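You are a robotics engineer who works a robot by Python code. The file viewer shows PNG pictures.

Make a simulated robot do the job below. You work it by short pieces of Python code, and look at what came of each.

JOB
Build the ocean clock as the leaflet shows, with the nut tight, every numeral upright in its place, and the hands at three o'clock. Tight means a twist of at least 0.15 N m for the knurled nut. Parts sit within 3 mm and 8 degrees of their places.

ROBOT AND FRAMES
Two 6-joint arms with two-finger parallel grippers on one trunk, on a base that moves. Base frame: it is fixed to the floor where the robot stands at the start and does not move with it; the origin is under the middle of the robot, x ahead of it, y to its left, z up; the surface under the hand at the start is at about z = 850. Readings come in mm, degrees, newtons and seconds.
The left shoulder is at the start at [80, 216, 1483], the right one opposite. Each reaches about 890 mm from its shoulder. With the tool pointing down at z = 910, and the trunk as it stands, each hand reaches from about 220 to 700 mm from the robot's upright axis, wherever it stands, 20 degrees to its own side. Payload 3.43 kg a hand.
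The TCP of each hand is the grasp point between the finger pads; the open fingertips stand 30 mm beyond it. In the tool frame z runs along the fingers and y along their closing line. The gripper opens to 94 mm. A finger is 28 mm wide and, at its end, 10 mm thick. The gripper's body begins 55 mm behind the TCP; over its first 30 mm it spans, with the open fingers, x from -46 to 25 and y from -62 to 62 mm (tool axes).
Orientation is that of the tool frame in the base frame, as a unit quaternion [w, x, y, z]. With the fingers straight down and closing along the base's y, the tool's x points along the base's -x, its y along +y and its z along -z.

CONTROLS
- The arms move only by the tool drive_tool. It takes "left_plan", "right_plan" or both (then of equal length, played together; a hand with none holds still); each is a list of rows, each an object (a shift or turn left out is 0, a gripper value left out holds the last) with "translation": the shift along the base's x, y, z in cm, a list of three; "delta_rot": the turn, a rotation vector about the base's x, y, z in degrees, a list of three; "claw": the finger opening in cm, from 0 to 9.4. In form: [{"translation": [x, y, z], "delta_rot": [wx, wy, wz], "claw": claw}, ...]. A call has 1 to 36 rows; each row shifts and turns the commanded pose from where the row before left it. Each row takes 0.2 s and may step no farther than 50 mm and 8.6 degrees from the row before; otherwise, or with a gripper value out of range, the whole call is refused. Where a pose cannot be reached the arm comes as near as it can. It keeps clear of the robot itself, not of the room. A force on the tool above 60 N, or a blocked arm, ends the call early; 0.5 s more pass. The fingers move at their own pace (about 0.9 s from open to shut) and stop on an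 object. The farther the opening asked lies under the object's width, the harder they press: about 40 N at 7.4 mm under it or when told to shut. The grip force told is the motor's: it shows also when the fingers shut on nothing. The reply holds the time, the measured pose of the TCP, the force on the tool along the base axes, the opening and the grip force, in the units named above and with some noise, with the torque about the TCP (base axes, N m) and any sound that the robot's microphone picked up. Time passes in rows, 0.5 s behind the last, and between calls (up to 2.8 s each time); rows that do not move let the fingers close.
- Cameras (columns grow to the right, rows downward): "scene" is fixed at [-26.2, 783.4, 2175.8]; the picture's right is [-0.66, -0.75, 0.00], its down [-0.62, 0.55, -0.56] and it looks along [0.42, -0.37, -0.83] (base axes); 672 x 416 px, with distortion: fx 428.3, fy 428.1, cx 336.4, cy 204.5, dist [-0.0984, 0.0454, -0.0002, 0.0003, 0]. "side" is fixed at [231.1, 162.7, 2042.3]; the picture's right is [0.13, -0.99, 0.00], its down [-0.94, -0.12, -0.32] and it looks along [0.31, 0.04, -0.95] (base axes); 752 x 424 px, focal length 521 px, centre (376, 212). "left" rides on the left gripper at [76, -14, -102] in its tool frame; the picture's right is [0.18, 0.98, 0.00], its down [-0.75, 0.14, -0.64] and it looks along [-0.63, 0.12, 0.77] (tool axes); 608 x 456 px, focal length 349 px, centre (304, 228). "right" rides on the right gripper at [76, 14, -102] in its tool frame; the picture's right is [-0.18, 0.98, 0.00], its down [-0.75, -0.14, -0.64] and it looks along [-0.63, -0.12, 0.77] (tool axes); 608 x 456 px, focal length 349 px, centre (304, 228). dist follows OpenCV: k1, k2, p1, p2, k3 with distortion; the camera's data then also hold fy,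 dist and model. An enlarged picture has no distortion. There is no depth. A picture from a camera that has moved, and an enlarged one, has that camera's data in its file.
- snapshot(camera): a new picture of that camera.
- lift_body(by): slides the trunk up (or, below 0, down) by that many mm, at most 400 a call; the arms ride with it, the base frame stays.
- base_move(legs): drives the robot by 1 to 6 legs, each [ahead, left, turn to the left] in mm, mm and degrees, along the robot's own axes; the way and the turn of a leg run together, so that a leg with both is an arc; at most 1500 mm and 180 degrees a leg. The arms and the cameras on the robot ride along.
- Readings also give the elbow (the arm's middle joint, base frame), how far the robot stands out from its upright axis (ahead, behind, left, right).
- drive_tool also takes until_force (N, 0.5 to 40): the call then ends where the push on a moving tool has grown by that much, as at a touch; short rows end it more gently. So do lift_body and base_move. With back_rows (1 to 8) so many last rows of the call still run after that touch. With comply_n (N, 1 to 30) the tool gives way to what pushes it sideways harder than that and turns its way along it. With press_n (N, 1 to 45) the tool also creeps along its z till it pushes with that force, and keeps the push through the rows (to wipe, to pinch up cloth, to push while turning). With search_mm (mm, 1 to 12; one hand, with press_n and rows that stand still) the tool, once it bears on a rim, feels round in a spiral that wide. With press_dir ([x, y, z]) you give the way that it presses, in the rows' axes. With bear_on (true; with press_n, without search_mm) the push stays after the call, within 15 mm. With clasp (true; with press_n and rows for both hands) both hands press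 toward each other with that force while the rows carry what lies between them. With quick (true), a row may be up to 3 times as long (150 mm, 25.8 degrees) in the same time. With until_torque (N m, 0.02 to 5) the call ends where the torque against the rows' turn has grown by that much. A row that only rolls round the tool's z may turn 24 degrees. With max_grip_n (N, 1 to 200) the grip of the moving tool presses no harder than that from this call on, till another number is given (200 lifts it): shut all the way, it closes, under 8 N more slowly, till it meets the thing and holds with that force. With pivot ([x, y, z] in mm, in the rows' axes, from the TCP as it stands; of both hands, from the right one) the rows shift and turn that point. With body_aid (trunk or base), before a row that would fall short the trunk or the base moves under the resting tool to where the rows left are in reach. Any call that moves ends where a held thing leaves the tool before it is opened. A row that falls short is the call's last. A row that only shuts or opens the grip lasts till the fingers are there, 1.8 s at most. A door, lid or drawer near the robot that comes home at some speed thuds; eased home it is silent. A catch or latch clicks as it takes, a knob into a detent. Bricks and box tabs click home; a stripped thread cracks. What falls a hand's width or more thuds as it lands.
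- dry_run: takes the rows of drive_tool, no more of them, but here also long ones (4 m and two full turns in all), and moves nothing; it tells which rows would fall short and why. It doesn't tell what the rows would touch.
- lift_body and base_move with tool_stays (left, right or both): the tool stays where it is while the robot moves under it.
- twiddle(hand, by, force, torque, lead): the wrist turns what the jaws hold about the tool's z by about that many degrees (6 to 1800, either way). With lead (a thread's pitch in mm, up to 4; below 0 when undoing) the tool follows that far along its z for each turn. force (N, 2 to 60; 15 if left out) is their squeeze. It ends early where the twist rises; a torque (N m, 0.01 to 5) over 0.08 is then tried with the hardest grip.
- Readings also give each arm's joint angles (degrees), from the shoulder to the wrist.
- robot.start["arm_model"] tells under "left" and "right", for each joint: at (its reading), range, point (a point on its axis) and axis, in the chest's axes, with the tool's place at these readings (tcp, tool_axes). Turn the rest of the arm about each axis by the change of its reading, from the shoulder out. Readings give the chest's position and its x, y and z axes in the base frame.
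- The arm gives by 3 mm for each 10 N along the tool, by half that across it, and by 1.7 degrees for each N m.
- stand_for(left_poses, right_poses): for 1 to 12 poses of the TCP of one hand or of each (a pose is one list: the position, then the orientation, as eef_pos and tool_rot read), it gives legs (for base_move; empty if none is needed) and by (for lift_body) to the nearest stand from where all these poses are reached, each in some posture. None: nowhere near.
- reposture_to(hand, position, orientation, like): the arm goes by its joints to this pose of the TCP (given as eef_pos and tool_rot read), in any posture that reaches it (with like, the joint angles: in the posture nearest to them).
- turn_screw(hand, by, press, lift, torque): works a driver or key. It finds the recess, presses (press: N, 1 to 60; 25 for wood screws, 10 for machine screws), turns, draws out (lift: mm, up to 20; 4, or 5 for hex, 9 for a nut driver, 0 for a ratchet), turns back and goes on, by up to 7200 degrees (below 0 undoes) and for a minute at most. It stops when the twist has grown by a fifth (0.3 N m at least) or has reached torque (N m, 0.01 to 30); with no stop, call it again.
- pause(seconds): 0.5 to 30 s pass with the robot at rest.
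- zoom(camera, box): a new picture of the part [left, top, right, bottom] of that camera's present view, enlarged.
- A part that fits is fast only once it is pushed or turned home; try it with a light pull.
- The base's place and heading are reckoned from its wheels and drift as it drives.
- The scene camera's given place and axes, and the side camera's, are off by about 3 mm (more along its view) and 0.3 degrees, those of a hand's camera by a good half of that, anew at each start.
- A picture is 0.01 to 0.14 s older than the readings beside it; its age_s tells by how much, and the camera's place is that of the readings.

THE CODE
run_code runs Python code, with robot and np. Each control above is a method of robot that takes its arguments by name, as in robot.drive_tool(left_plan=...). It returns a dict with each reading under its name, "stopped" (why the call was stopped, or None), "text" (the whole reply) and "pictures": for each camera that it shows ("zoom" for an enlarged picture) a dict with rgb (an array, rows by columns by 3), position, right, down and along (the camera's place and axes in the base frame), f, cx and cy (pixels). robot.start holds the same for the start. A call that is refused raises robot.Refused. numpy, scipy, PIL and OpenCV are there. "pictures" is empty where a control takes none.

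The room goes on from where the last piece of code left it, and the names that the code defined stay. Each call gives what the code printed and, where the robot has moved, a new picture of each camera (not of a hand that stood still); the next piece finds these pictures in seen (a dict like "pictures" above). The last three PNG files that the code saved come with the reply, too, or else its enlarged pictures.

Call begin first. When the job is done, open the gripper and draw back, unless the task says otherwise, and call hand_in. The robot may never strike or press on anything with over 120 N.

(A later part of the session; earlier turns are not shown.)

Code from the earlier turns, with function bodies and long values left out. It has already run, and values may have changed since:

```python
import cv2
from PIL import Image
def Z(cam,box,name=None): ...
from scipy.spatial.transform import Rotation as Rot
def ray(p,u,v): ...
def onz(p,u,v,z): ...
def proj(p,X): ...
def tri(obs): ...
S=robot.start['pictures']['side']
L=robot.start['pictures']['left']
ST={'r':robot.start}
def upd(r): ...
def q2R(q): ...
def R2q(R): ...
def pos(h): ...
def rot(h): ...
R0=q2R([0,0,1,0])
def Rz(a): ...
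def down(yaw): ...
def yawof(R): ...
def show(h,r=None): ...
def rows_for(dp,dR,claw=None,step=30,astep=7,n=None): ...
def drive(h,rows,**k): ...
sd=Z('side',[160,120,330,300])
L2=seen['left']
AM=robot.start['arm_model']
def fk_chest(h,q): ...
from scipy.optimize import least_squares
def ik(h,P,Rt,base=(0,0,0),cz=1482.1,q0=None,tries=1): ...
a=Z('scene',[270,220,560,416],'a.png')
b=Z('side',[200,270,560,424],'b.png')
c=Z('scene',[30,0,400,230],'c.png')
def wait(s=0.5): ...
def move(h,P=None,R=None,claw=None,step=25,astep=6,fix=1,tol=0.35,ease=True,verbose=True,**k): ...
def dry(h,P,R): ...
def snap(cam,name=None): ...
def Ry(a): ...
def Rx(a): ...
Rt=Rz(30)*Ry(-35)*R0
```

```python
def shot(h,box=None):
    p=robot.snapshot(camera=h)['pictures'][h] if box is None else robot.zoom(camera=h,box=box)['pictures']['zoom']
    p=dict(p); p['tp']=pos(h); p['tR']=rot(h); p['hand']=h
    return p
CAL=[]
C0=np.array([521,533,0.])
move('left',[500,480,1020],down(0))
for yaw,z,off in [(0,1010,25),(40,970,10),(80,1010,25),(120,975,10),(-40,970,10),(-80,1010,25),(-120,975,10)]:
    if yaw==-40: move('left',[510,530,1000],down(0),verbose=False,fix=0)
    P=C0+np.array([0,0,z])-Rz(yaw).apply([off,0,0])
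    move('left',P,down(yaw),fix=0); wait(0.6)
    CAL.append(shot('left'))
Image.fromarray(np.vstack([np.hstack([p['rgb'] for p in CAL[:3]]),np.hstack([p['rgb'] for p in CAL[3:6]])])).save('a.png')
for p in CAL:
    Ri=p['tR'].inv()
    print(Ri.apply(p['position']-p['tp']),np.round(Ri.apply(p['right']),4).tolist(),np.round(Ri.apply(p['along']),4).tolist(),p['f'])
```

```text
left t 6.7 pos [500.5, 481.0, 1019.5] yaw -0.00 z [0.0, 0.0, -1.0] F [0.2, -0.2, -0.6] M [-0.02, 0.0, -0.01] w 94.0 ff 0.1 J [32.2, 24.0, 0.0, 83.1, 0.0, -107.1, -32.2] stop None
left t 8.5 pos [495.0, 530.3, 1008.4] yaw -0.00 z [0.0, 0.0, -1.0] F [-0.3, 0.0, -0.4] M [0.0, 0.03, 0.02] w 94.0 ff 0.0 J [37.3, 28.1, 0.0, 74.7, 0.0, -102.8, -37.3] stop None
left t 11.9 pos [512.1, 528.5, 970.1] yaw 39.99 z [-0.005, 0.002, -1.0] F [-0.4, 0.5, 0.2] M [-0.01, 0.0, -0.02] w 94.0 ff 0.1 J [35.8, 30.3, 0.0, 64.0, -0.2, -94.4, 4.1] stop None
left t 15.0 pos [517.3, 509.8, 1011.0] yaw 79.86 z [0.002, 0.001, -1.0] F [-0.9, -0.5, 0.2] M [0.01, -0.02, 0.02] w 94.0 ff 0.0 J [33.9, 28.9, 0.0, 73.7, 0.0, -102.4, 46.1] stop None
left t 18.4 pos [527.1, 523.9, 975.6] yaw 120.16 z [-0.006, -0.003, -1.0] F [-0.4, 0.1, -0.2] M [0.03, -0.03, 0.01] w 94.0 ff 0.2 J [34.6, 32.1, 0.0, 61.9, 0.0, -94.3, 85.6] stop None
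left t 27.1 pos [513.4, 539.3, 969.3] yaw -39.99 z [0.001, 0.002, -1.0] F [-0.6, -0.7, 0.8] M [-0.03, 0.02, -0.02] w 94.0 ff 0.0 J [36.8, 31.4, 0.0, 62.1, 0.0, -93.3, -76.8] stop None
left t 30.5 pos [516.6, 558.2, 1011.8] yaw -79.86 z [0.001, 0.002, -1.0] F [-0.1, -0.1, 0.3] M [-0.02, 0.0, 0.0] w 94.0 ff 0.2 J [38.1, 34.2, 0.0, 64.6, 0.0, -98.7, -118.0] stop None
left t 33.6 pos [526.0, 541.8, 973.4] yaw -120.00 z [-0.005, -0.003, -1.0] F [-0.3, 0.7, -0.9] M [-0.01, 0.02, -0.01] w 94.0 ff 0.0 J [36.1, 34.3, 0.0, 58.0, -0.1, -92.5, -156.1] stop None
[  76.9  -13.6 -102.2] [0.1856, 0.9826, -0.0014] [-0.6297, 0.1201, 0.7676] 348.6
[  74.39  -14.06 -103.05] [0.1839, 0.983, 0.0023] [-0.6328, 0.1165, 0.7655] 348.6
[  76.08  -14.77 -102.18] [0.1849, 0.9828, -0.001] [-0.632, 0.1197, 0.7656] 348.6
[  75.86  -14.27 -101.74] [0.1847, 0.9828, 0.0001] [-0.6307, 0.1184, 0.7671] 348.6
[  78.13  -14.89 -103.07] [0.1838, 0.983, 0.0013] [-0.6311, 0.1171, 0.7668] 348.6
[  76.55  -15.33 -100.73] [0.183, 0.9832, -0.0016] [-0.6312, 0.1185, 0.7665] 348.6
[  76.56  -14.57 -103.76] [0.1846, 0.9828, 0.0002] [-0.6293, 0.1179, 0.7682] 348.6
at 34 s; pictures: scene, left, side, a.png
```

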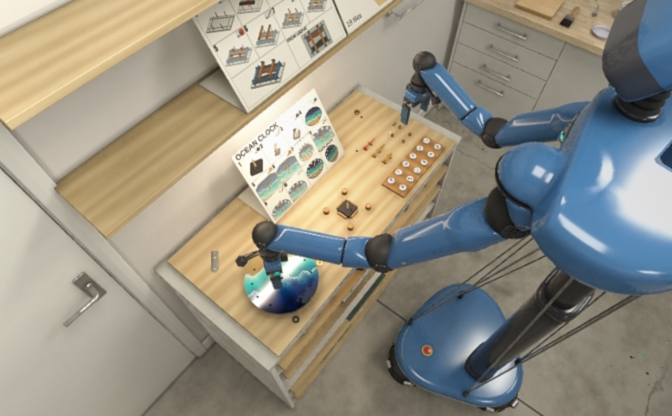

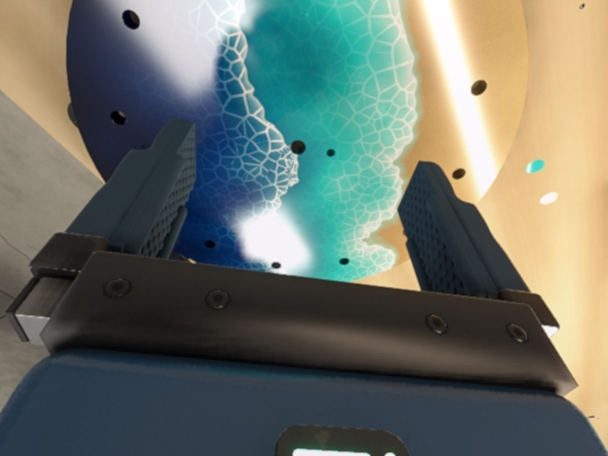

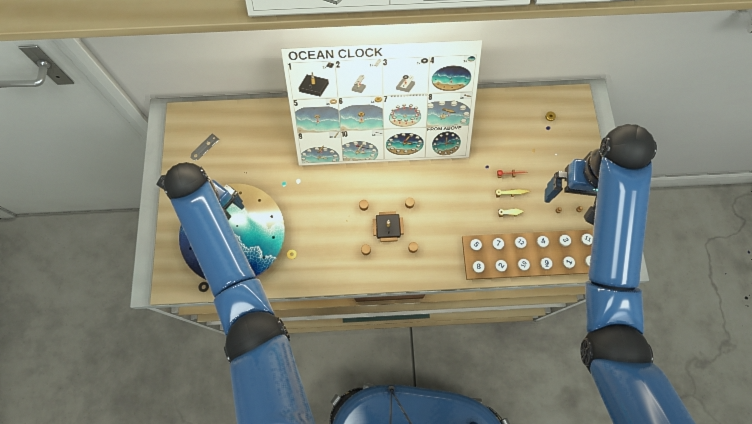

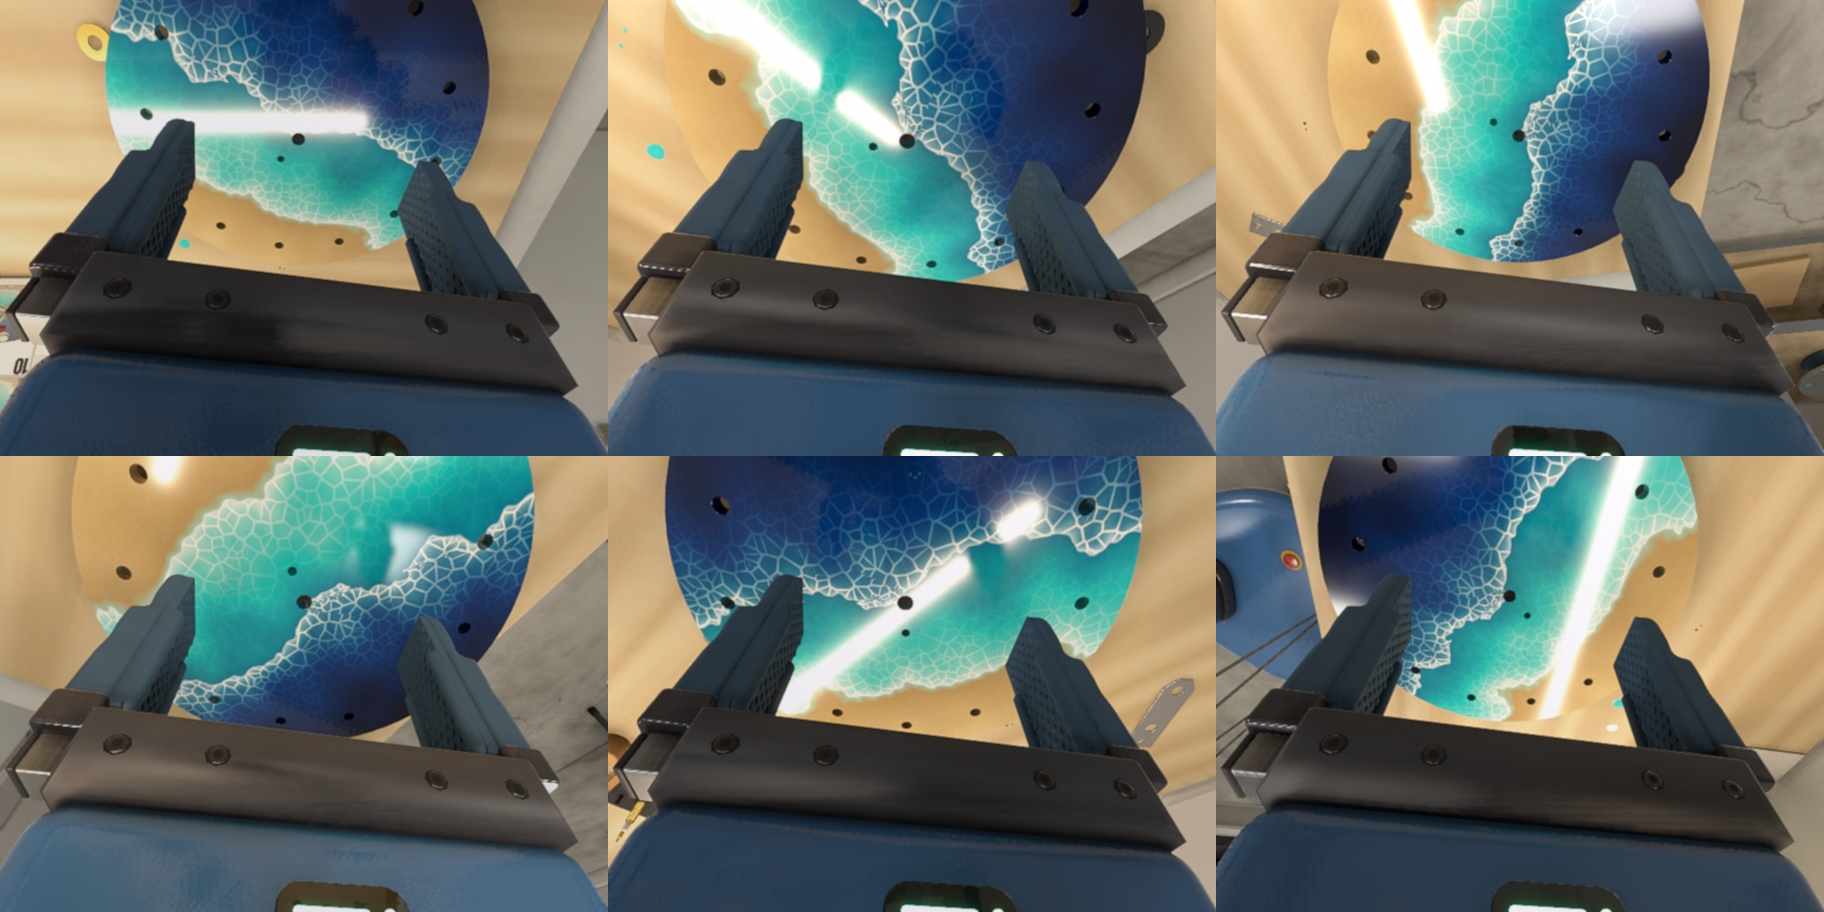

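```python
def camRT(p):
    M=np.array([p['right'],p['down'],p['along']]).T
    return Rot.from_matrix(M),np.array(p['position'],float)
def withpose(p,R,t):
    q=dict(p);M=R.as_matrix();q['right'],q['down'],q['along']=M[:,0],M[:,1],M[:,2];q['position']=np.array(t);return q
def ortho(p,c,z,half,res,yaw=0,img=None):
    """top view; picture up = direction yaw from +x. returns image and function pix->world"""
    hx,hy=(half,half) if np.isscalar(half) else half
    nu=int(2*hx/res);nv=int(2*hy/res)
    up=np.array([np.cos(np.radians(yaw)),np.sin(np.radians(yaw)),0]); rt=np.array([up[1],-up[0],0]); c3=np.array([c[0],c[1],z],float)
    def w(u,v): 
        u=np.asarray(u,float);v=np.asarray(v,float)
        return c3+(u[...,None]-nu/2)*res*rt-(v[...,None]-nv/2)*res*up
    U,V=np.meshgrid(np.arange(nu),np.arange(nv)); uv=(proj(p,w(U,V))-PO).astype(np.float32)
    return cv2.remap(p['rgb'] if img is None else img,uv[...,0],uv[...,1],cv2.INTER_CUBIC),w
PO=0.5  # pixel index = coordinate - PO
maskL=np.zeros((456,608),np.uint8)
cv2.fillPoly(maskL,[np.array([(0,0),(608,0),(608,290),(540,285),(485,200),(440,155),(410,155),(392,205),(410,280),(185,252),(203,180),(203,114),(165,114),(120,150),(55,228),(0,228)])],255)
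def feat(o):
    g=o[...,0].astype(np.float32); return cv2.GaussianBlur(g,(0,0),1.2)-cv2.GaussianBlur(g,(0,0),6)
def match_plane(pics,c,z,half,res=0.25,W=40,Sr=24,stepg=40,mask=None):
    O=[];M=[]
    for p in pics:
        o,w=ortho(p,c,z,half,res);O.append(feat(o))
        m=(mask if mask is not None else maskL).copy(); m[(p['rgb'].min(2)>235)&(cv2.erode((p['rgb'].min(2)>235).astype(np.uint8),np.ones((5,5)))>0)]=0
        M.append(ortho(p,c,z,half,res,img=m)[0]>250)
    n=O[0].shape[0];tracks=[]
    for u in range(W+Sr,n-W-Sr,stepg):
        for v in range(W+Sr,n-W-Sr,stepg):
            if np.hypot(u-n/2,v-n/2)*res>half-15: continue
            ok=[i for i in range(len(pics)) if M[i][v-W-8:v+W+8,u-W-8:u+W+8].all()]
            if len(ok)<2: continue
            ref=min(ok,key=lambda i:np.linalg.norm(pics[i]['position']-w(u,v)))
            T=O[ref][v-W:v+W,u-W:u+W]
            if T.std()<3: continue
            tr={ref:proj(pics[ref],w(u,v))}
            for i in ok:
                if i==ref: continue
                s=cv2.matchTemplate(O[i][v-W-Sr:v+W+Sr,u-W-Sr:u+W+Sr],T,cv2.TM_CCOEFF_NORMED)
                _,mx,_,(x,y)=cv2.minMaxLoc(s)
                if mx<0.7 or x in(0,2*Sr) or y in (0,2*Sr): continue
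                dx=(s[y,x-1]-s[y,x+1])/(2*(s[y,x-1]-2*s[y,x]+s[y,x+1]));dy=(s[y-1,x]-s[y+1,x])/(2*(s[y-1,x]-2*s[y,x]+s[y+1,x]))
                tr[i]=proj(pics[i],w(u+x+dx-Sr,v+y+dy-Sr))
            if len(tr)>=2: tracks.append(tr)
    return tracks
print(tri([(CAL[0],298.5,139),(CAL[1],299,141),(CAL[2],303,135.5),(CAL[3],304.5,146),(CAL[4],297.5,147),(CAL[5],294,140)]))
TR=match_plane(CAL,[521,533],896,120,Sr=32)
print(len(TR),np.bincount([i for t in TR for i in t]))
Rct=Rot.from_matrix(np.array([np.array([0.1847,0.9828,0]),np.cross([-0.6309,0.1184,0.7668],[0.1847,0.9828,0]),[-0.6309,0.1184,0.7668]]).T); tct=np.array([76.3,-14.4,-102.3])
def onz_v(p,uv,z):
    d=np.array(p['along'])+np.outer((uv[:,0]-p['cx'])/p['f'],p['right'])+np.outer((uv[:,1]-p['cy'])/p['f'],p['down'])
    return np.array(p['position'])+d*((z-p['position'][2])/d[:,2])[:,None]
def plane_res(pics,TR,z):
    ti=np.array([k for k,t in enumerate(TR) for i in t]);ci=np.array([i for t in TR for i in t]);uv=np.array([t[i] for t in TR for i in t])
    X=np.zeros((len(ti),3))
    for i,p in enumerate(pics):
        if (ci==i).any(): X[ci==i]=onz_v(p,uv[ci==i],z)
    m=np.stack([np.bincount(ti,X[:,k])/np.bincount(ti) for k in range(3)],1)
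    return (X-m[ti])[:,:2].ravel()
for mode in ['cam','tcp']:
    def mk(x):
        out=[]
        for p in CAL:
            R,t=camRT(p) if mode=='cam' else (p['tR']*Rct,p['tp']+p['tR'].apply(tct))
            out.append(withpose(p,R*Rot.from_rotvec(x[3:6]/1000),t+p['tR'].apply([x[0],x[1],0])))
        return out
    s=least_squares(lambda x:plane_res(mk(x),TR,x[2]),[0,0,896,0,0,0],loss='soft_l1',f_scale=0.3)
    print(mode,s.x,np.sqrt(np.mean(s.fun**2)),np.median(np.abs(s.fun)))
```

```text
(array([518.6 , 532.57, 900.14]), [0.8632958407432508, 1.3240043561014359, 0.12562581001467696, 0.10781727532774882, 0.5149075105449376, 0.18228298941852927])
213 [140  84 144 114  88 115  97]
cam [  0.27   0.45 902.55  -4.86  -3.65   9.09] 0.42067342644394623 0.26300027770244583
tcp [  4.74  -1.47 891.75  -1.7    5.57  -9.17] 0.48467003745204035 0.31374854356892
at 34 s; pictures: none, as the robot has not moved
```

```python
for i in range(6):
    r=wait(0.5)
    rr=robot.snapshot(camera='left'); p=rr['pictures']['left']
    q=r['left_joint angles']; pc,Rc,_=fk_chest('left',q); A=np.array(r['chest axes']).T
    Rr,t=camRT(p); Rt_=Rr*Rct.inv()
    print(r['left_eef_pos'],r['left_tool_rot'],'cam-derived',t-Rt_.apply(tct),np.round(R2q(Rt_),4),'fk',A@pc+r['chest position'],r['chest position'])
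print(rr['text'])
```

```text
[525.9, 541.7, 973.4] [0.0, 0.866, 0.5, -0.003] cam-derived [525.94 542.33 974.68] [-0.    0.87  0.5  -0.  ] fk [527.28 542.77 974.51] [1.2, 1.1, 1482.1]
[525.9, 541.8, 973.4] [0.0, 0.866, 0.5, -0.003] cam-derived [525.95 542.33 974.68] [-0.    0.87  0.5  -0.  ] fk [527.28 542.77 974.51] [1.2, 1.1, 1482.1]
[525.9, 541.8, 973.4] [0.0, 0.866, 0.5, -0.003] cam-derived [525.94 542.34 974.68] [-0.    0.87  0.5  -0.  ] fk [527.28 542.77 974.51] [1.2, 1.1, 1482.1]
[525.9, 541.8, 973.4] [0.0, 0.866, 0.5, -0.003] cam-derived [525.94 542.33 974.68] [-0.    0.87  0.5  -0.  ] fk [527.28 542.77 974.51] [1.2, 1.1, 1482.1]
[525.9, 541.8, 973.4] [0.0, 0.866, 0.5, -0.003] cam-derived [525.95 542.33 974.68] [-0.    0.87  0.5  -0.  ] fk [527.28 542.77 974.51] [1.2, 1.1, 1482.1]
[525.9, 541.8, 973.4] [0.0, 0.866, 0.5, -0.003] cam-derived [525.94 542.34 974.68] [-0.    0.87  0.5  -0.  ] fk [527.28 542.77 974.51] [1.2, 1.1, 1482.1]
taken
at 37 s; pictures: scene, side
```

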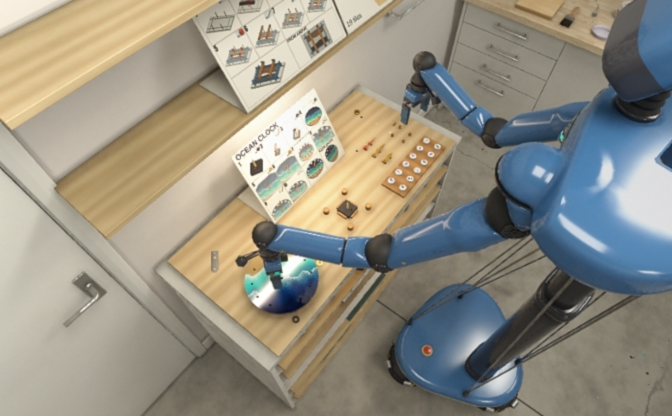

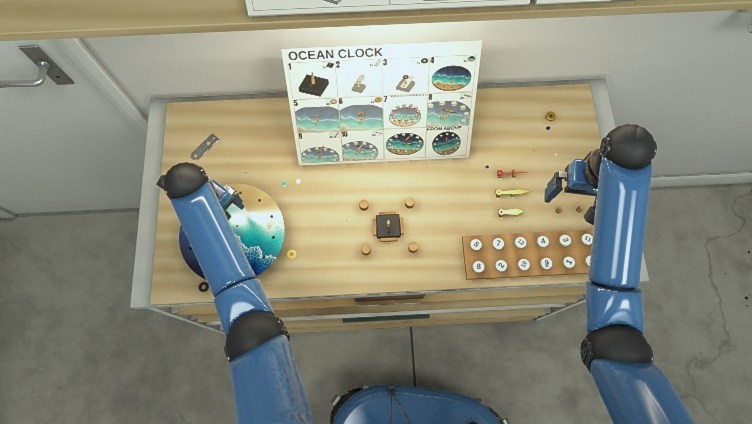

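```python
for mode in ['cam','tcp']:
    def mk(x):
        out=[]
        for i,p in enumerate(CAL):
            R,t=camRT(p) if mode=='cam' else (p['tR']*Rct,p['tp']+p['tR'].apply(tct))
            e=x[7+6*i:13+6*i]
            q=withpose(p,Rot.from_rotvec(e[3:]/1000)*R*Rot.from_rotvec(x[3:6]/1000),t+e[:3]+p['tR'].apply([x[0],x[1],0])); q['f']=p['f']*(1+x[6]/1000)
            out.append(q)
        return out
    def f(x):
        e=x[7:].reshape(-1,6)
        return np.r_[plane_res(mk(x),TR,x[2])/0.15,(e[:,:3]/0.7).ravel(),(e[:,3:]/1.5).ravel(),x[6]/3,x[:2]/2,x[3:6]/4]
    s=least_squares(f,np.r_[0,0,896,0,0,0,0,np.zeros(42)],loss='soft_l1')
    rs=plane_res(mk(s.x),TR,s.x[2])
    print(mode,s.x[:7],np.sqrt(np.mean(rs**2)),np.median(np.abs(rs)),s.cost);print(s.x[7:].reshape(-1,6))
for p in CAL:
    Rr,t=camRT(p); Rt_=Rr*Rct.inv()
    print(t-Rt_.apply(tct)-p['tp'],(Rt_*p['tR'].inv()).as_rotvec()*1000)
```

```text
cam [ -1.    -0.24 902.4    0.48   2.45   2.15   0.45] 0.030167280149640874 0.011364235768326125 32.697999615674604
[[ 0.56  0.33  0.28 -0.41 -0.5  -0.92]
 [-0.58 -0.67 -0.21  0.59  2.67 -0.45]
 [ 0.16 -0.03 -0.23 -0.49 -0.19  0.11]
 [-0.27  0.13 -0.03  0.28  0.08 -0.35]
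 [ 0.16 -0.06  0.15  0.73 -0.92  0.63]
 [ 0.   -0.26 -0.16 -0.51  0.6   0.83]
 [-0.06  0.48  0.21  0.64  0.27  0.12]]
tcp [  0.04  -0.62 900.07   0.39   2.49   2.45   0.45] 0.030633524658373438 0.011259007815908717 38.20919127241032
[[ 0.05  0.75  0.21  0.4   0.72  0.28]
 [ 0.91  0.35  0.16  0.75 -0.12 -0.84]
 [ 0.49 -0.49 -0.21  0.78  0.11  0.57]
 [-0.51 -0.21 -0.91 -0.02 -0.33  0.02]
 [-1.16  0.15  0.54  0.01 -0.3   0.21]
 [-0.38 -0.65 -1.61 -0.33 -0.17 -0.71]
 [ 0.38  0.11  1.26  2.34  0.06  0.3 ]]
[-0.76  1.   -0.19] [1.27 1.44 0.96]
[1.6  1.45 0.89] [ 0.03 -2.99 -0.78]
[0.28 0.33 0.01] [1.74 1.03 0.27]
[-0.31  0.29 -0.58] [-0.21 -0.29  0.05]
[-1.81  0.64  0.77] [-1.    0.64 -0.83]
[-0.92  0.05 -1.54] [ 0.12 -1.61 -1.73]
[0.04 0.53 1.29] [ 2.09 -0.55 -0.09]
at 37 s; pictures: none, as the robot has not moved
```

```python
def mkc(x):
    out=[]
    for i,p in enumerate(CAL):
        R,t=camRT(p); e=x[7+6*i:13+6*i]
        out.append(withpose(p,Rot.from_rotvec(e[3:]/1000)*R*Rot.from_rotvec(x[3:6]/1000),t+e[:3]+p['tR'].apply([x[0],x[1],0])))
    return out
def f(x):
    e=x[7:].reshape(-1,6)
    return np.r_[plane_res(mkc(x),TR,x[2])/0.05,(e[:,:3]/0.7).ravel(),(e[:,3:]/1.5).ravel(),x[6]/3,x[:2]/2,x[3:6]/4]
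s=least_squares(f,np.r_[0,0,901,0,0,0,0,np.zeros(42)],loss='soft_l1'); XC=s.x; print(XC[:7])
CALF=mkc(XC); ZD=XC[2]
def localize(p,refs,c,z,half=120):
    for it in range(2):
        T=match_plane([p]+refs,c,z,half,Sr=24 if it==0 else 6,stepg=48)
        X=[];U=[]
        for t in T:
            if 0 in t:
                X.append(np.mean([onz(refs[i-1],*t[i],z) for i in t if i>0],0));U.append(t[0])
        X=np.array(X);U=np.array(U);R,t=camRT(p)
        s=least_squares(lambda x:(proj(withpose(p,Rot.from_rotvec(x[3:]/1000)*R,t+x[:3]),X)-U).ravel(),np.zeros(6),loss='soft_l1',f_scale=0.1)
        p=withpose(p,Rot.from_rotvec(s.x[3:]/1000)*R,t+s.x[:3])
    return p,len(X),np.median(np.abs(s.fun))
RctL=Rct*Rot.from_rotvec(XC[3:6]/1000); tctL=tct+np.array([XC[0],XC[1],0])
def truetcp(p):
    q,n,e=localize(p,[CALF[0],CALF[4],CALF[1]],[519,532],ZD); R,t=camRT(q); Rt=R*RctL.inv(); return t-Rt.apply(tctL),Rt
def camtcp(p):
    R,t=camRT(p); Rt=R*Rct.inv(); return t-Rt.apply(tct),Rt
move('left',[505,533,975],down(0),fix=0)
cmd=np.zeros(3);LOG=[]
for d in [(0,0,0),(0.5,0,0),(0.5,0,0),(0,1,0),(0,1,0),(0,-1,0),(0,-1,0),(-1,0,0),(0,0,-5),(0,0,5),(10,0,0),(-10,0,0),(0,20,0),(0,-20,0),(0,0,0)]:
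    cmd=cmd+d
    r0=drive('left',rows_for(d,None,n=1)); wait(0.5); p=shot('left'); t,Rt=truetcp(p)
    if not LOG: t0=t
    LOG.append((cmd,t,p))
    print(cmd,'true-cmd',t-t0-cmd,'read0-true',np.array(r0['left_eef_pos'])-t,'read-true',p['tp']-t,'cam-true',camtcp(p)[0]-t, (Rt*R0.inv()).as_rotvec()*1000)
print(t0)
```

```text
[-18.43   2.73 937.16   0.49   2.9    1.55   0.  ]
left t 42.6 pos [507.4, 531.9, 975.2] yaw -0.46 z [-0.006, 0.0, -1.0] F [0.3, -0.7, 0.2] M [-0.02, -0.03, 0.01] w 94.0 ff 0.0 J [36.6, 29.7, 0.0, 65.9, -0.2, -95.8, -37.1] stop None
Traceback (most recent call last):
  File "code15", line 26, in truetcp
    q,n,e=localize(p,[CALF[0],CALF[4],CALF[1]],[519,532],ZD); R,t=camRT(q); Rt=R*RctL.inv(); return t-Rt.apply(tctL),Rt
          ~~~~~~~~^^^^^^^^^^^^^^^^^^^^^^^^^^^^^^^^^^^^^^^^^^
  File "code15", line 21, in localize
    s=least_squares(lambda x:(proj(withpose(p,Rot.from_rotvec(x[3:]/1000)*R,t+x[:3]),X)-U).ravel(),np.zeros(6),loss='soft_l1',f_scale=0.1)
  File "code15", line 21, in <lambda>
    s=least_squares(lambda x:(proj(withpose(p,Rot.from_rotvec(x[3:]/1000)*R,t+x[:3]),X)-U).ravel(),np.zeros(6),loss='soft_l1',f_scale=0.1)
                              ~~~~^^^^^^^^^^^^^^^^^^^^^^^^^^^^^^^^^^^^^^^^^^^^^^^^^^^^^
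  File "code5", line 10, in proj
    d=np.array(X,float)-np.array(p['position']); a=d@np.array(p['along'])
      ~~~~~~~~~~~~~~~~~^~~~~~~~~~~~~~~~~~~~~~~~
ValueError: operands could not be broadcast together with shapes (0,) (3,)
at 43 s; pictures: scene, left, side
```

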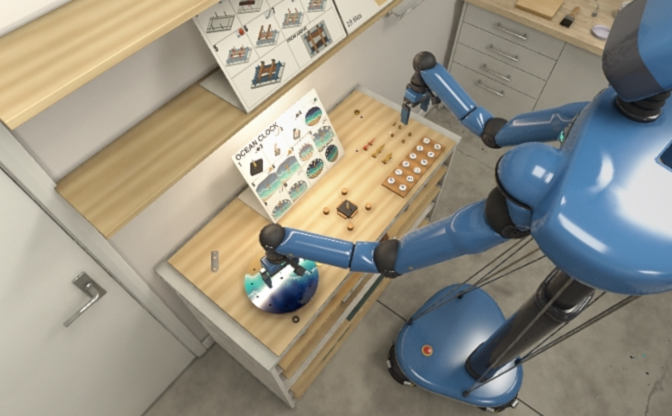

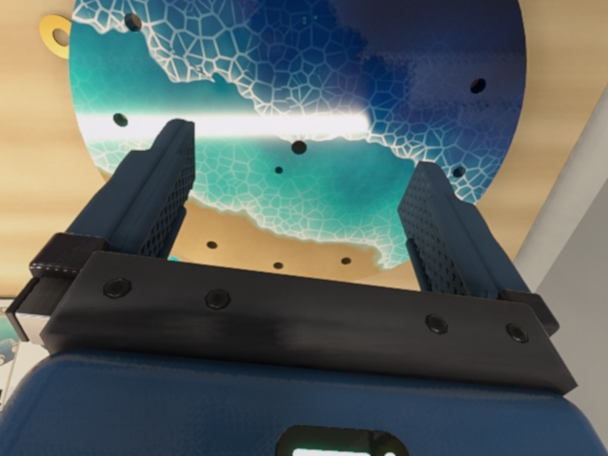

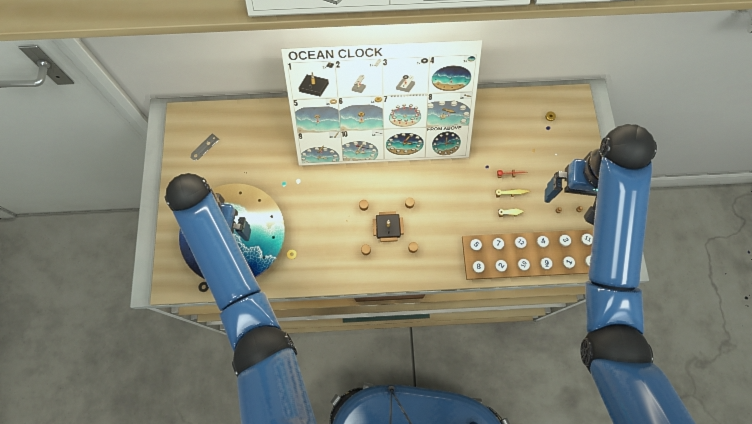

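```python
def plane_res(pics,TR,z):
    ti=np.array([k for k,t in enumerate(TR) for i in t]);ci=np.array([i for t in TR for i in t]);uv=np.array([t[i] for t in TR for i in t])
    X=np.zeros((len(ti),3))
    for i,p in enumerate(pics):
        if (ci==i).any(): X[ci==i]=onz_v(p,uv[ci==i],z)
    m=np.stack([np.bincount(ti,X[:,k])/np.bincount(ti) for k in range(3)],1)[ti]
    out=np.zeros((len(ti),2))
    for i,p in enumerate(pics):
        if (ci==i).any(): out[ci==i]=proj(p,m[ci==i])-uv[ci==i]
    return out.ravel()
def rob(r): return r/(1+r*r/4)**0.25
def f(x):
    e=x[7:].reshape(-1,6)
    return np.r_[rob(plane_res(mkc(x),TR,x[2])/0.1),(e[:,:3]/0.7).ravel(),(e[:,3:]/1.5).ravel(),x[6]/3,x[:2]/2,x[3:6]/4]
s=least_squares(f,np.r_[0,0,901,0,0,0,0,np.zeros(42)]); XC=s.x; print(XC[:7]); print(XC[7:].reshape(-1,6))
CALF=mkc(XC); ZD=XC[2]
RctL=Rct*Rot.from_rotvec(XC[3:6]/1000); tctL=tct+np.array([XC[0],XC[1],0])
cmd=np.zeros(3);LOG=[]
for d in [(0,0,0),(0.5,0,0),(0.5,0,0),(0,1,0),(0,1,0),(0,-1,0),(0,-1,0),(-1,0,0),(0,0,-5),(0,0,5),(10,0,0),(-10,0,0),(0,20,0),(0,-20,0),(0,0,0)]:
    cmd=cmd+d
    r0=drive('left',rows_for(d,None,n=1)); wait(0.5); p=shot('left'); t,Rt=truetcp(p)
    if not LOG: t0=t
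    LOG.append((cmd,t,p))
    print(cmd,'true-cmd',t-t0-cmd,'read0-true',np.array(r0['left_eef_pos'])-t,'read-true',p['tp']-t,'cam-true',camtcp(p)[0]-t, (Rt*R0.inv()).as_rotvec()*1000)
print(t0)
```

```text
[ -0.31  -0.36 900.93   0.63   2.64   2.26  -0.  ]
[[ 0.5   0.4   0.42 -0.72 -0.71 -1.  ]
 [-0.45 -0.68 -0.36  1.1   2.84 -0.31]
 [ 0.13 -0.03 -0.04 -0.45 -0.52  0.08]
 [-0.34  0.18 -0.12  0.6  -0.32 -0.45]
 [ 0.17 -0.15  0.01  0.98 -1.1   0.76]
 [ 0.   -0.17 -0.01 -0.69  0.71  0.84]
 [-0.02  0.46  0.1   0.64  0.74  0.06]]
[0. 0. 0.] true-cmd [0. 0. 0.] read0-true [ 1.36 -0.87 -0.72] read-true [ 1.36 -0.87 -0.72] cam-true [ 0.19 -0.15 -0.92] [ 1.19  5.12 -9.01]
[0.5 0.  0. ] true-cmd [-0.49  0.01  0.01] read0-true [ 1.35 -0.88 -0.72] read-true [ 1.35 -0.88 -0.72] cam-true [ 0.19 -0.16 -0.93] [ 1.12  5.1  -9.01]
[1. 0. 0.] true-cmd [-0.71  0.09  0.65] read0-true [ 0.07 -0.55 -0.96] read-true [ 0.17 -0.55 -0.96] cam-true [-0.26  0.85 -0.6 ] [ 1.33  5.25 -9.  ]
[1. 1. 0.] true-cmd [-0.46 -0.21  0.86] read0-true [ 0.31  1.14 -1.97] read-true [ 0.81 -0.96 -0.37] cam-true [-0.31  0.45  0.15] [ 1.48  5.11 -8.95]
[1. 2. 0.] true-cmd [-0.31  0.34  1.4 ] read0-true [ 1.16 -0.31 -0.71] read-true [ 1.16 -0.21 -0.71] cam-true [ 0.64  0.93 -0.94] [ 1.06  4.91 -8.97]
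[1. 1. 0.] true-cmd [-0.25 -0.3   0.72] read0-true [-0.1   0.04 -0.84] read-true [-0.1   0.04 -0.94] cam-true [ 0.54  0.91 -0.62] [ 1.47  5.26 -8.96]
[1. 0. 0.] true-cmd [-0.82 -0.19  0.82] read0-true [ 0.48 -1.28 -0.53] read-true [ 0.48 -1.28 -0.73] cam-true [ 0.55 -0.15  0.11] [ 0.96  5.07 -9.01]
[0. 0. 0.] true-cmd [ 0.22 -0.17  0.91] read0-true [ 0.44 -1.3  -0.73] read-true [ 0.44 -1.3  -0.73] cam-true [ 0.52 -0.17  0.03] [ 1.2   5.08 -9.03]
[ 0.  0. -5.] true-cmd [-0.62  0.81  1.  ] read0-true [ 0.08 -0.98 -0.11] read-true [-0.02 -1.08 -0.01] cam-true [-0.94  1.23 -0.63] [ 1.26  5.54 -9.07]
[0. 0. 0.] true-cmd [-0.35  0.93  0.42] read0-true [ 1.01 -0.8   0.26] read-true [ 0.91 -0.9  -0.14] cam-true [ 0.39  0.65 -0.21] [ 1.31  5.23 -8.99]
[10.  0.  0.] true-cmd [-0.95  0.46  1.17] read0-true [ 1.41 -0.12 -1.29] read-true [ 1.21 -0.12 -1.29] cam-true [ 0.09  1.3  -0.29] [ 1.15  5.07 -9.14]
[0. 0. 0.] true-cmd [0.38 0.04 0.61] read0-true [-0.92 -1.1  -1.43] read-true [-0.42 -1.1  -1.73] cam-true [-0.17  2.03 -1.08] [ 1.27  5.57 -8.91]
[ 0. 20.  0.] true-cmd [-0.84  1.17  1.89] read0-true [ 1.2  -0.84  0.1 ] read-true [ 1.2  -0.94 -0.2 ] cam-true [-0.21  0.19 -0.8 ] [ 0.92  4.16 -8.86]
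[0. 0. 0.] true-cmd [-1.01  0.94  1.24] read0-true [ 0.17 -1.11  0.64] read-true [ 0.07 -0.81 -1.56] cam-true [ 0.97 -0.61 -0.38] [ 0.89  5.28 -8.86]
[0. 0. 0.] true-cmd [-0.98  0.72  1.4 ] read0-true [ 0.14 -0.79 -1.61] read-true [ 0.14 -0.69 -1.61] cam-true [ 1.05 -0.48 -0.43] [ 1.18  5.01 -8.95]
[506.04 532.87 975.92]
at 59 s; pictures: scene, side
```

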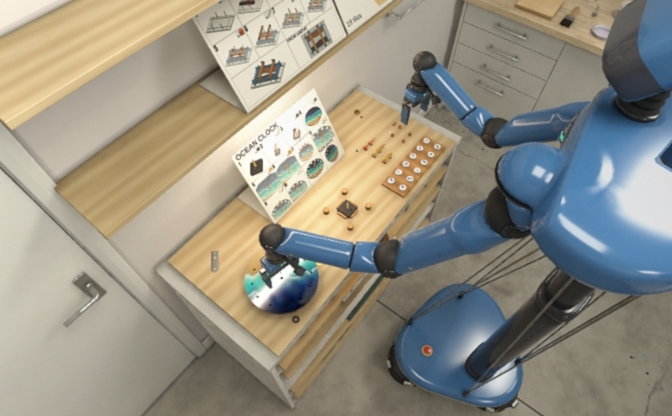

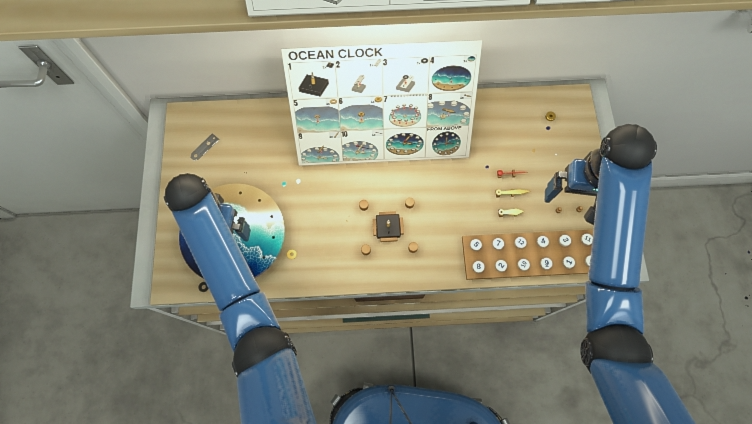

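```python
CT={'left':(RctL,tctL)}
Rct0={'left':Rct,'right':Rot.from_matrix(np.array([np.array([-0.1847,0.9828,0]),np.cross([-0.6309,-0.1184,0.7668],[-0.1847,0.9828,0]),[-0.6309,-0.1184,0.7668]]).T)}
tct0={'left':tct,'right':np.array([76.3,14.4,-102.3])}
CT['right']=(Rct0['right'],tct0['right'])
def fixpose(p):
    h=p['hand']; R,t=camRT(p); R1=R*Rct0[h].inv(); t1=t-R1.apply(tct0[h])
    Rm=Rot.from_rotvec((R1*p['tR'].inv()).as_rotvec()/2)*p['tR']; tm=(t1+p['tp'])/2
    q=withpose(p,Rm*CT[h][0],tm+Rm.apply(CT[h][1])); q['ep']=tm;q['eR']=Rm; q['raw']=(R,t)
    return q
def shot(h,box=None):
    p=robot.snapshot(camera=h)['pictures'][h] if box is None else robot.zoom(camera=h,box=[float(x) for x in box])['pictures']['zoom']
    p=dict(p); p['tp']=pos(h); p['tR']=rot(h); p['hand']=h
    return fixpose(p)
def campic(h):
    R=rot(h);Rc=(R*CT[h][0]).as_matrix()
    return dict(position=pos(h)+R.apply(CT[h][1]),right=Rc[:,0],down=Rc[:,1],along=Rc[:,2],f=348.6,cx=304,cy=228)
def zoomat(h,X,k=4):
    if h in('left','right'): u,v=proj(campic(h),X); W,H=608,456
    else: u,v=proj(S,X); W,H=752,424
    w,hh=W/k/2,H/k/2; u=np.clip(u,w,W-w); v=np.clip(v,hh,H-hh)
    box=[u-w,v-hh,u+w,v+hh]
    return shot(h,box) if h in('left','right') else Z(h,[float(x) for x in box])
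def save(ims,name='a.png',cols=None):
    ims=[p['rgb'] if isinstance(p,dict) else p for p in ims]; cols=cols or len(ims)
    H=max(i.shape[0] for i in ims);W=max(i.shape[1] for i in ims)
    ims=[np.pad(i,((0,H-i.shape[0]),(0,W-i.shape[1]),(0,0))) for i in ims]
    while len(ims)%cols: ims.append(np.zeros_like(ims[0]))
    Image.fromarray(np.vstack([np.hstack(ims[i:i+cols]) for i in range(0,len(ims),cols)])).save(name)
MV=np.array([588,181,895.])
move('left',[540,330,1000],down(10),fix=0)
MP=[]
for yaw in [10,100,-80]:
    P=np.array([588,181,975.])-Rz(yaw).apply([15,0,0])
    move('left',P,down(yaw),fix=0); MP.append(zoomat('left',MV,3.5))
save(MP)
```

```text
left t 61.7 pos [540.0, 330.0, 1001.1] yaw 9.87 z [-0.0, 0.002, -1.0] F [0.0, 0.4, 0.5] M [0.01, 0.0, -0.01] w 94.0 ff 0.0 J [13.9, 19.9, 0.0, 86.0, 0.0, -105.8, -4.0] stop None
left t 64.6 pos [572.0, 178.4, 975.2] yaw 10.44 z [0.002, 0.0, -1.0] F [-0.1, -0.2, -0.5] M [-0.06, 0.0, -0.01] w 94.0 ff 0.0 J [-4.4, 22.7, 0.0, 77.0, -0.1, -99.7, 14.8] stop None
left t 68.8 pos [591.5, 165.0, 976.5] yaw 99.66 z [0.002, -0.004, -1.0] F [-0.1, -0.1, -0.2] M [0.0, 0.01, 0.02] w 94.0 ff 0.0 J [-5.5, 26.2, 0.0, 71.6, 0.2, -97.7, 105.2] stop None
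left t 76.2 pos [584.8, 196.7, 974.6] yaw -79.93 z [0.0, 0.0, -1.0] F [-0.3, 0.8, 0.0] M [-0.01, 0.03, -0.02] w 94.0 ff 0.1 J [-2.2, 24.8, 0.0, 73.8, 0.1, -98.6, -77.8] stop None
at 76 s; pictures: scene, left, side, a.png
```

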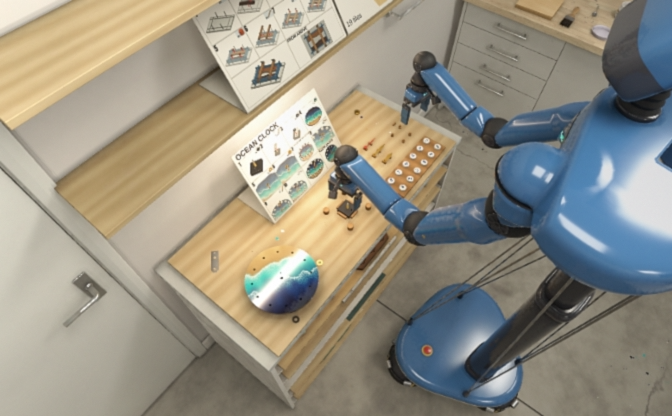

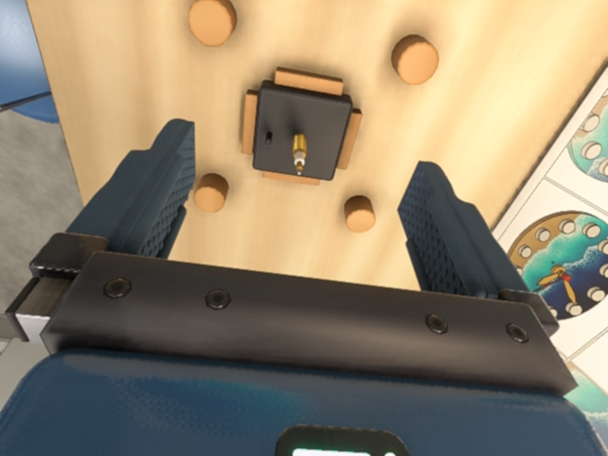

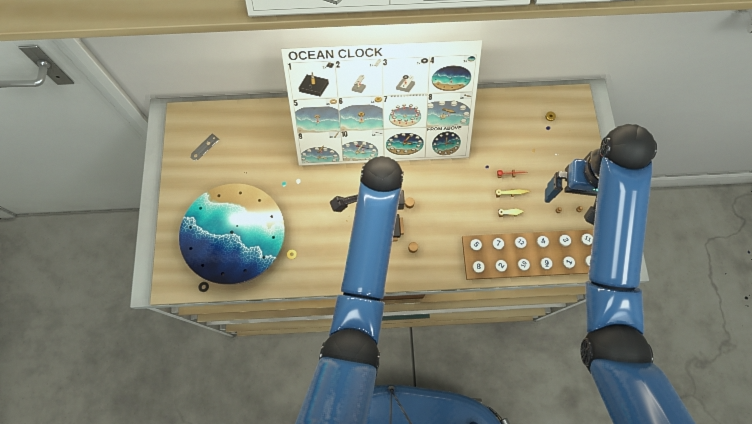

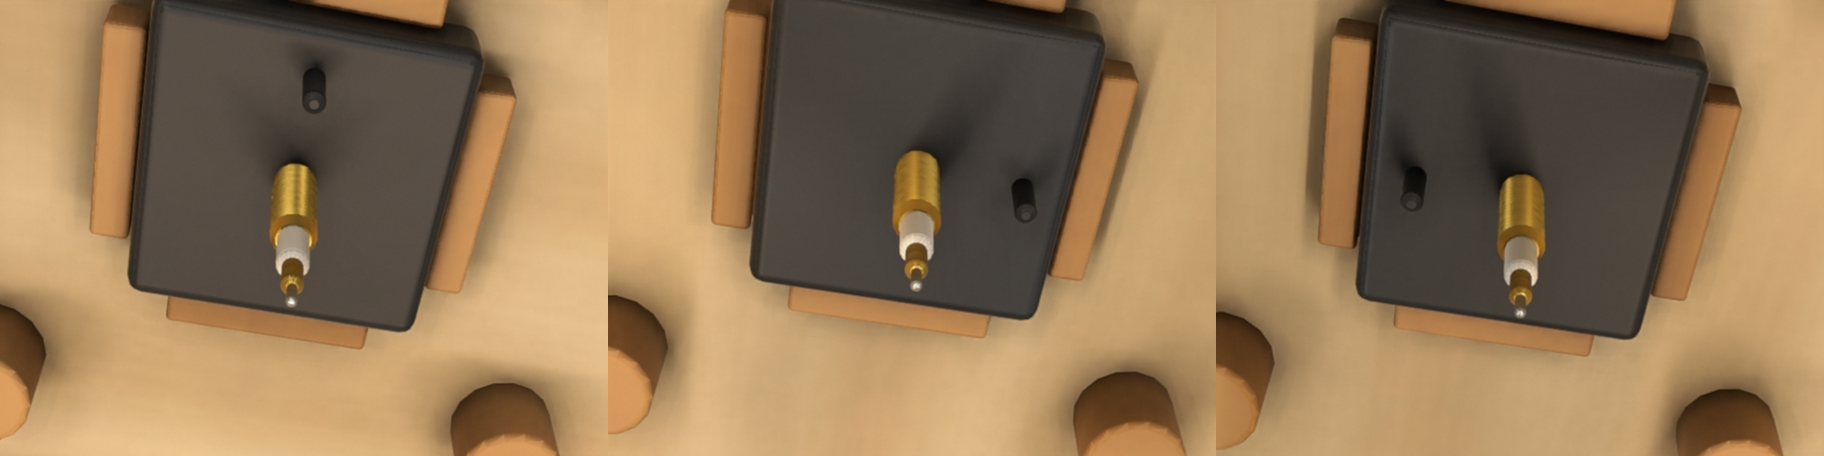

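```python
TIP,e=tri([(MP[0],291.5,301),(MP[1],308.5,286),(MP[2],304.5,313)]);print('tip',TIP,e)
PIN,e=tri([(MP[0],314,103.5),(MP[1],417.5,214),(MP[2],195.5,202)]);print('pin',PIN,e)
print('dir',np.degrees(np.arctan2(*(TIP-PIN)[1::-1])),np.linalg.norm((TIP-PIN)[:2]))
move('left',[590,260,985],down(-80),fix=0,verbose=False)
Rt=Rz(-80)*Ry(-35)*R0
dry('left',[575,265,935],Rt)
print(ik('left',[575,265,935],Rt,q0=ST['r']['left_joint angles']))
Rt2=Rz(80)*Ry(-35)*R0
print(ik('left',[520,320,935],Rt2,q0=[0,20,0,80,0,-100,80]))
```

```text
tip [588.64 179.09 918.32] [0.03952115852353396, 1.0762392097314855, 1.0744106041290782]
pin [570.4  175.68 888.43] [0.14098124664395398, 1.140265024492438, 1.0180011087918737]
dir 10.59047272814186 18.562174998120142
every row is in reach
(np.float64(2.813206973037357e-13), array([  19.18,   25.73,    0.  ,   58.44,   34.49,  -90.45, -100.85]))
(np.float64(1.1695986234805528e-13), array([ -1.55,  10.38,   0.  ,  80.94, -34.64, -86.25,  82.29]))
at 78 s; pictures: scene, left, side
```

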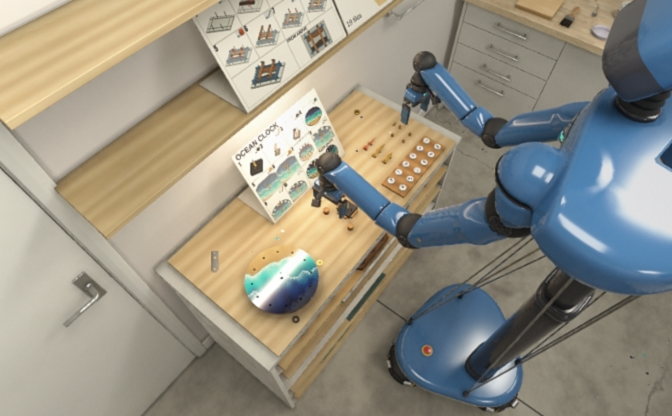

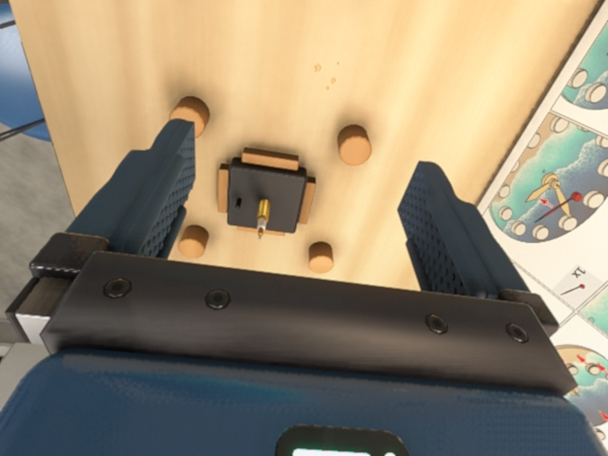

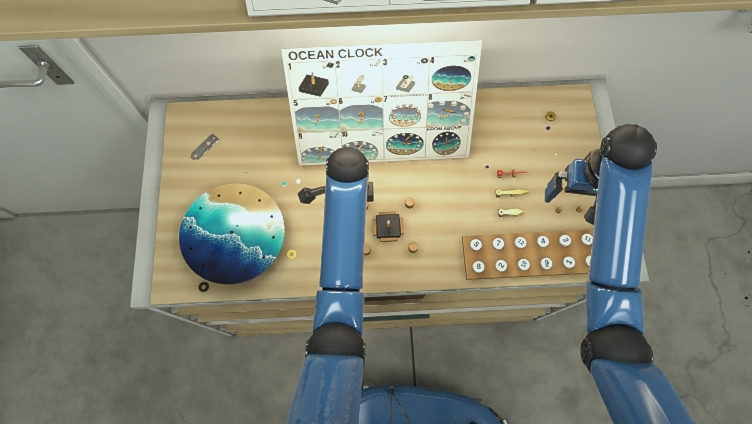

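```python
move('left',[580,255,935],Rt,fix=0)
A1=zoomat('left',[588,179,898],5); A0=shot('left')
move('left',[560,290,975],down(-10),fix=0,verbose=False)
move('left',[545,290,975],down(80),fix=0,verbose=False)
move('left',[510,320,925],Rz(80)*Ry(-42)*R0,fix=0)
B0=shot('left'); B1=zoomat('left',[519,500,885],2)
save([A0,A1,B0,B1],cols=2)
```

```text
left t 80.6 pos [579.9, 254.9, 936.5] yaw -79.99 z [0.102, -0.566, -0.818] F [0.1, -0.3, 0.3] M [0.01, 0.0, -0.02] w 94.0 ff 0.0 J [18.0, 25.6, 0.0, 58.7, 34.7, -90.0, -99.9] stop None
left t 91.6 pos [509.6, 318.8, 924.9] yaw 80.05 z [0.12, 0.66, -0.742] F [-0.4, -0.8, 0.4] M [-0.01, -0.02, 0.01] w 94.0 ff 0.2 J [-4.5, 8.7, 0.0, 78.5, -42.1, -84.0, 88.1] stop None
at 92 s; pictures: scene, left, side, a.png
```

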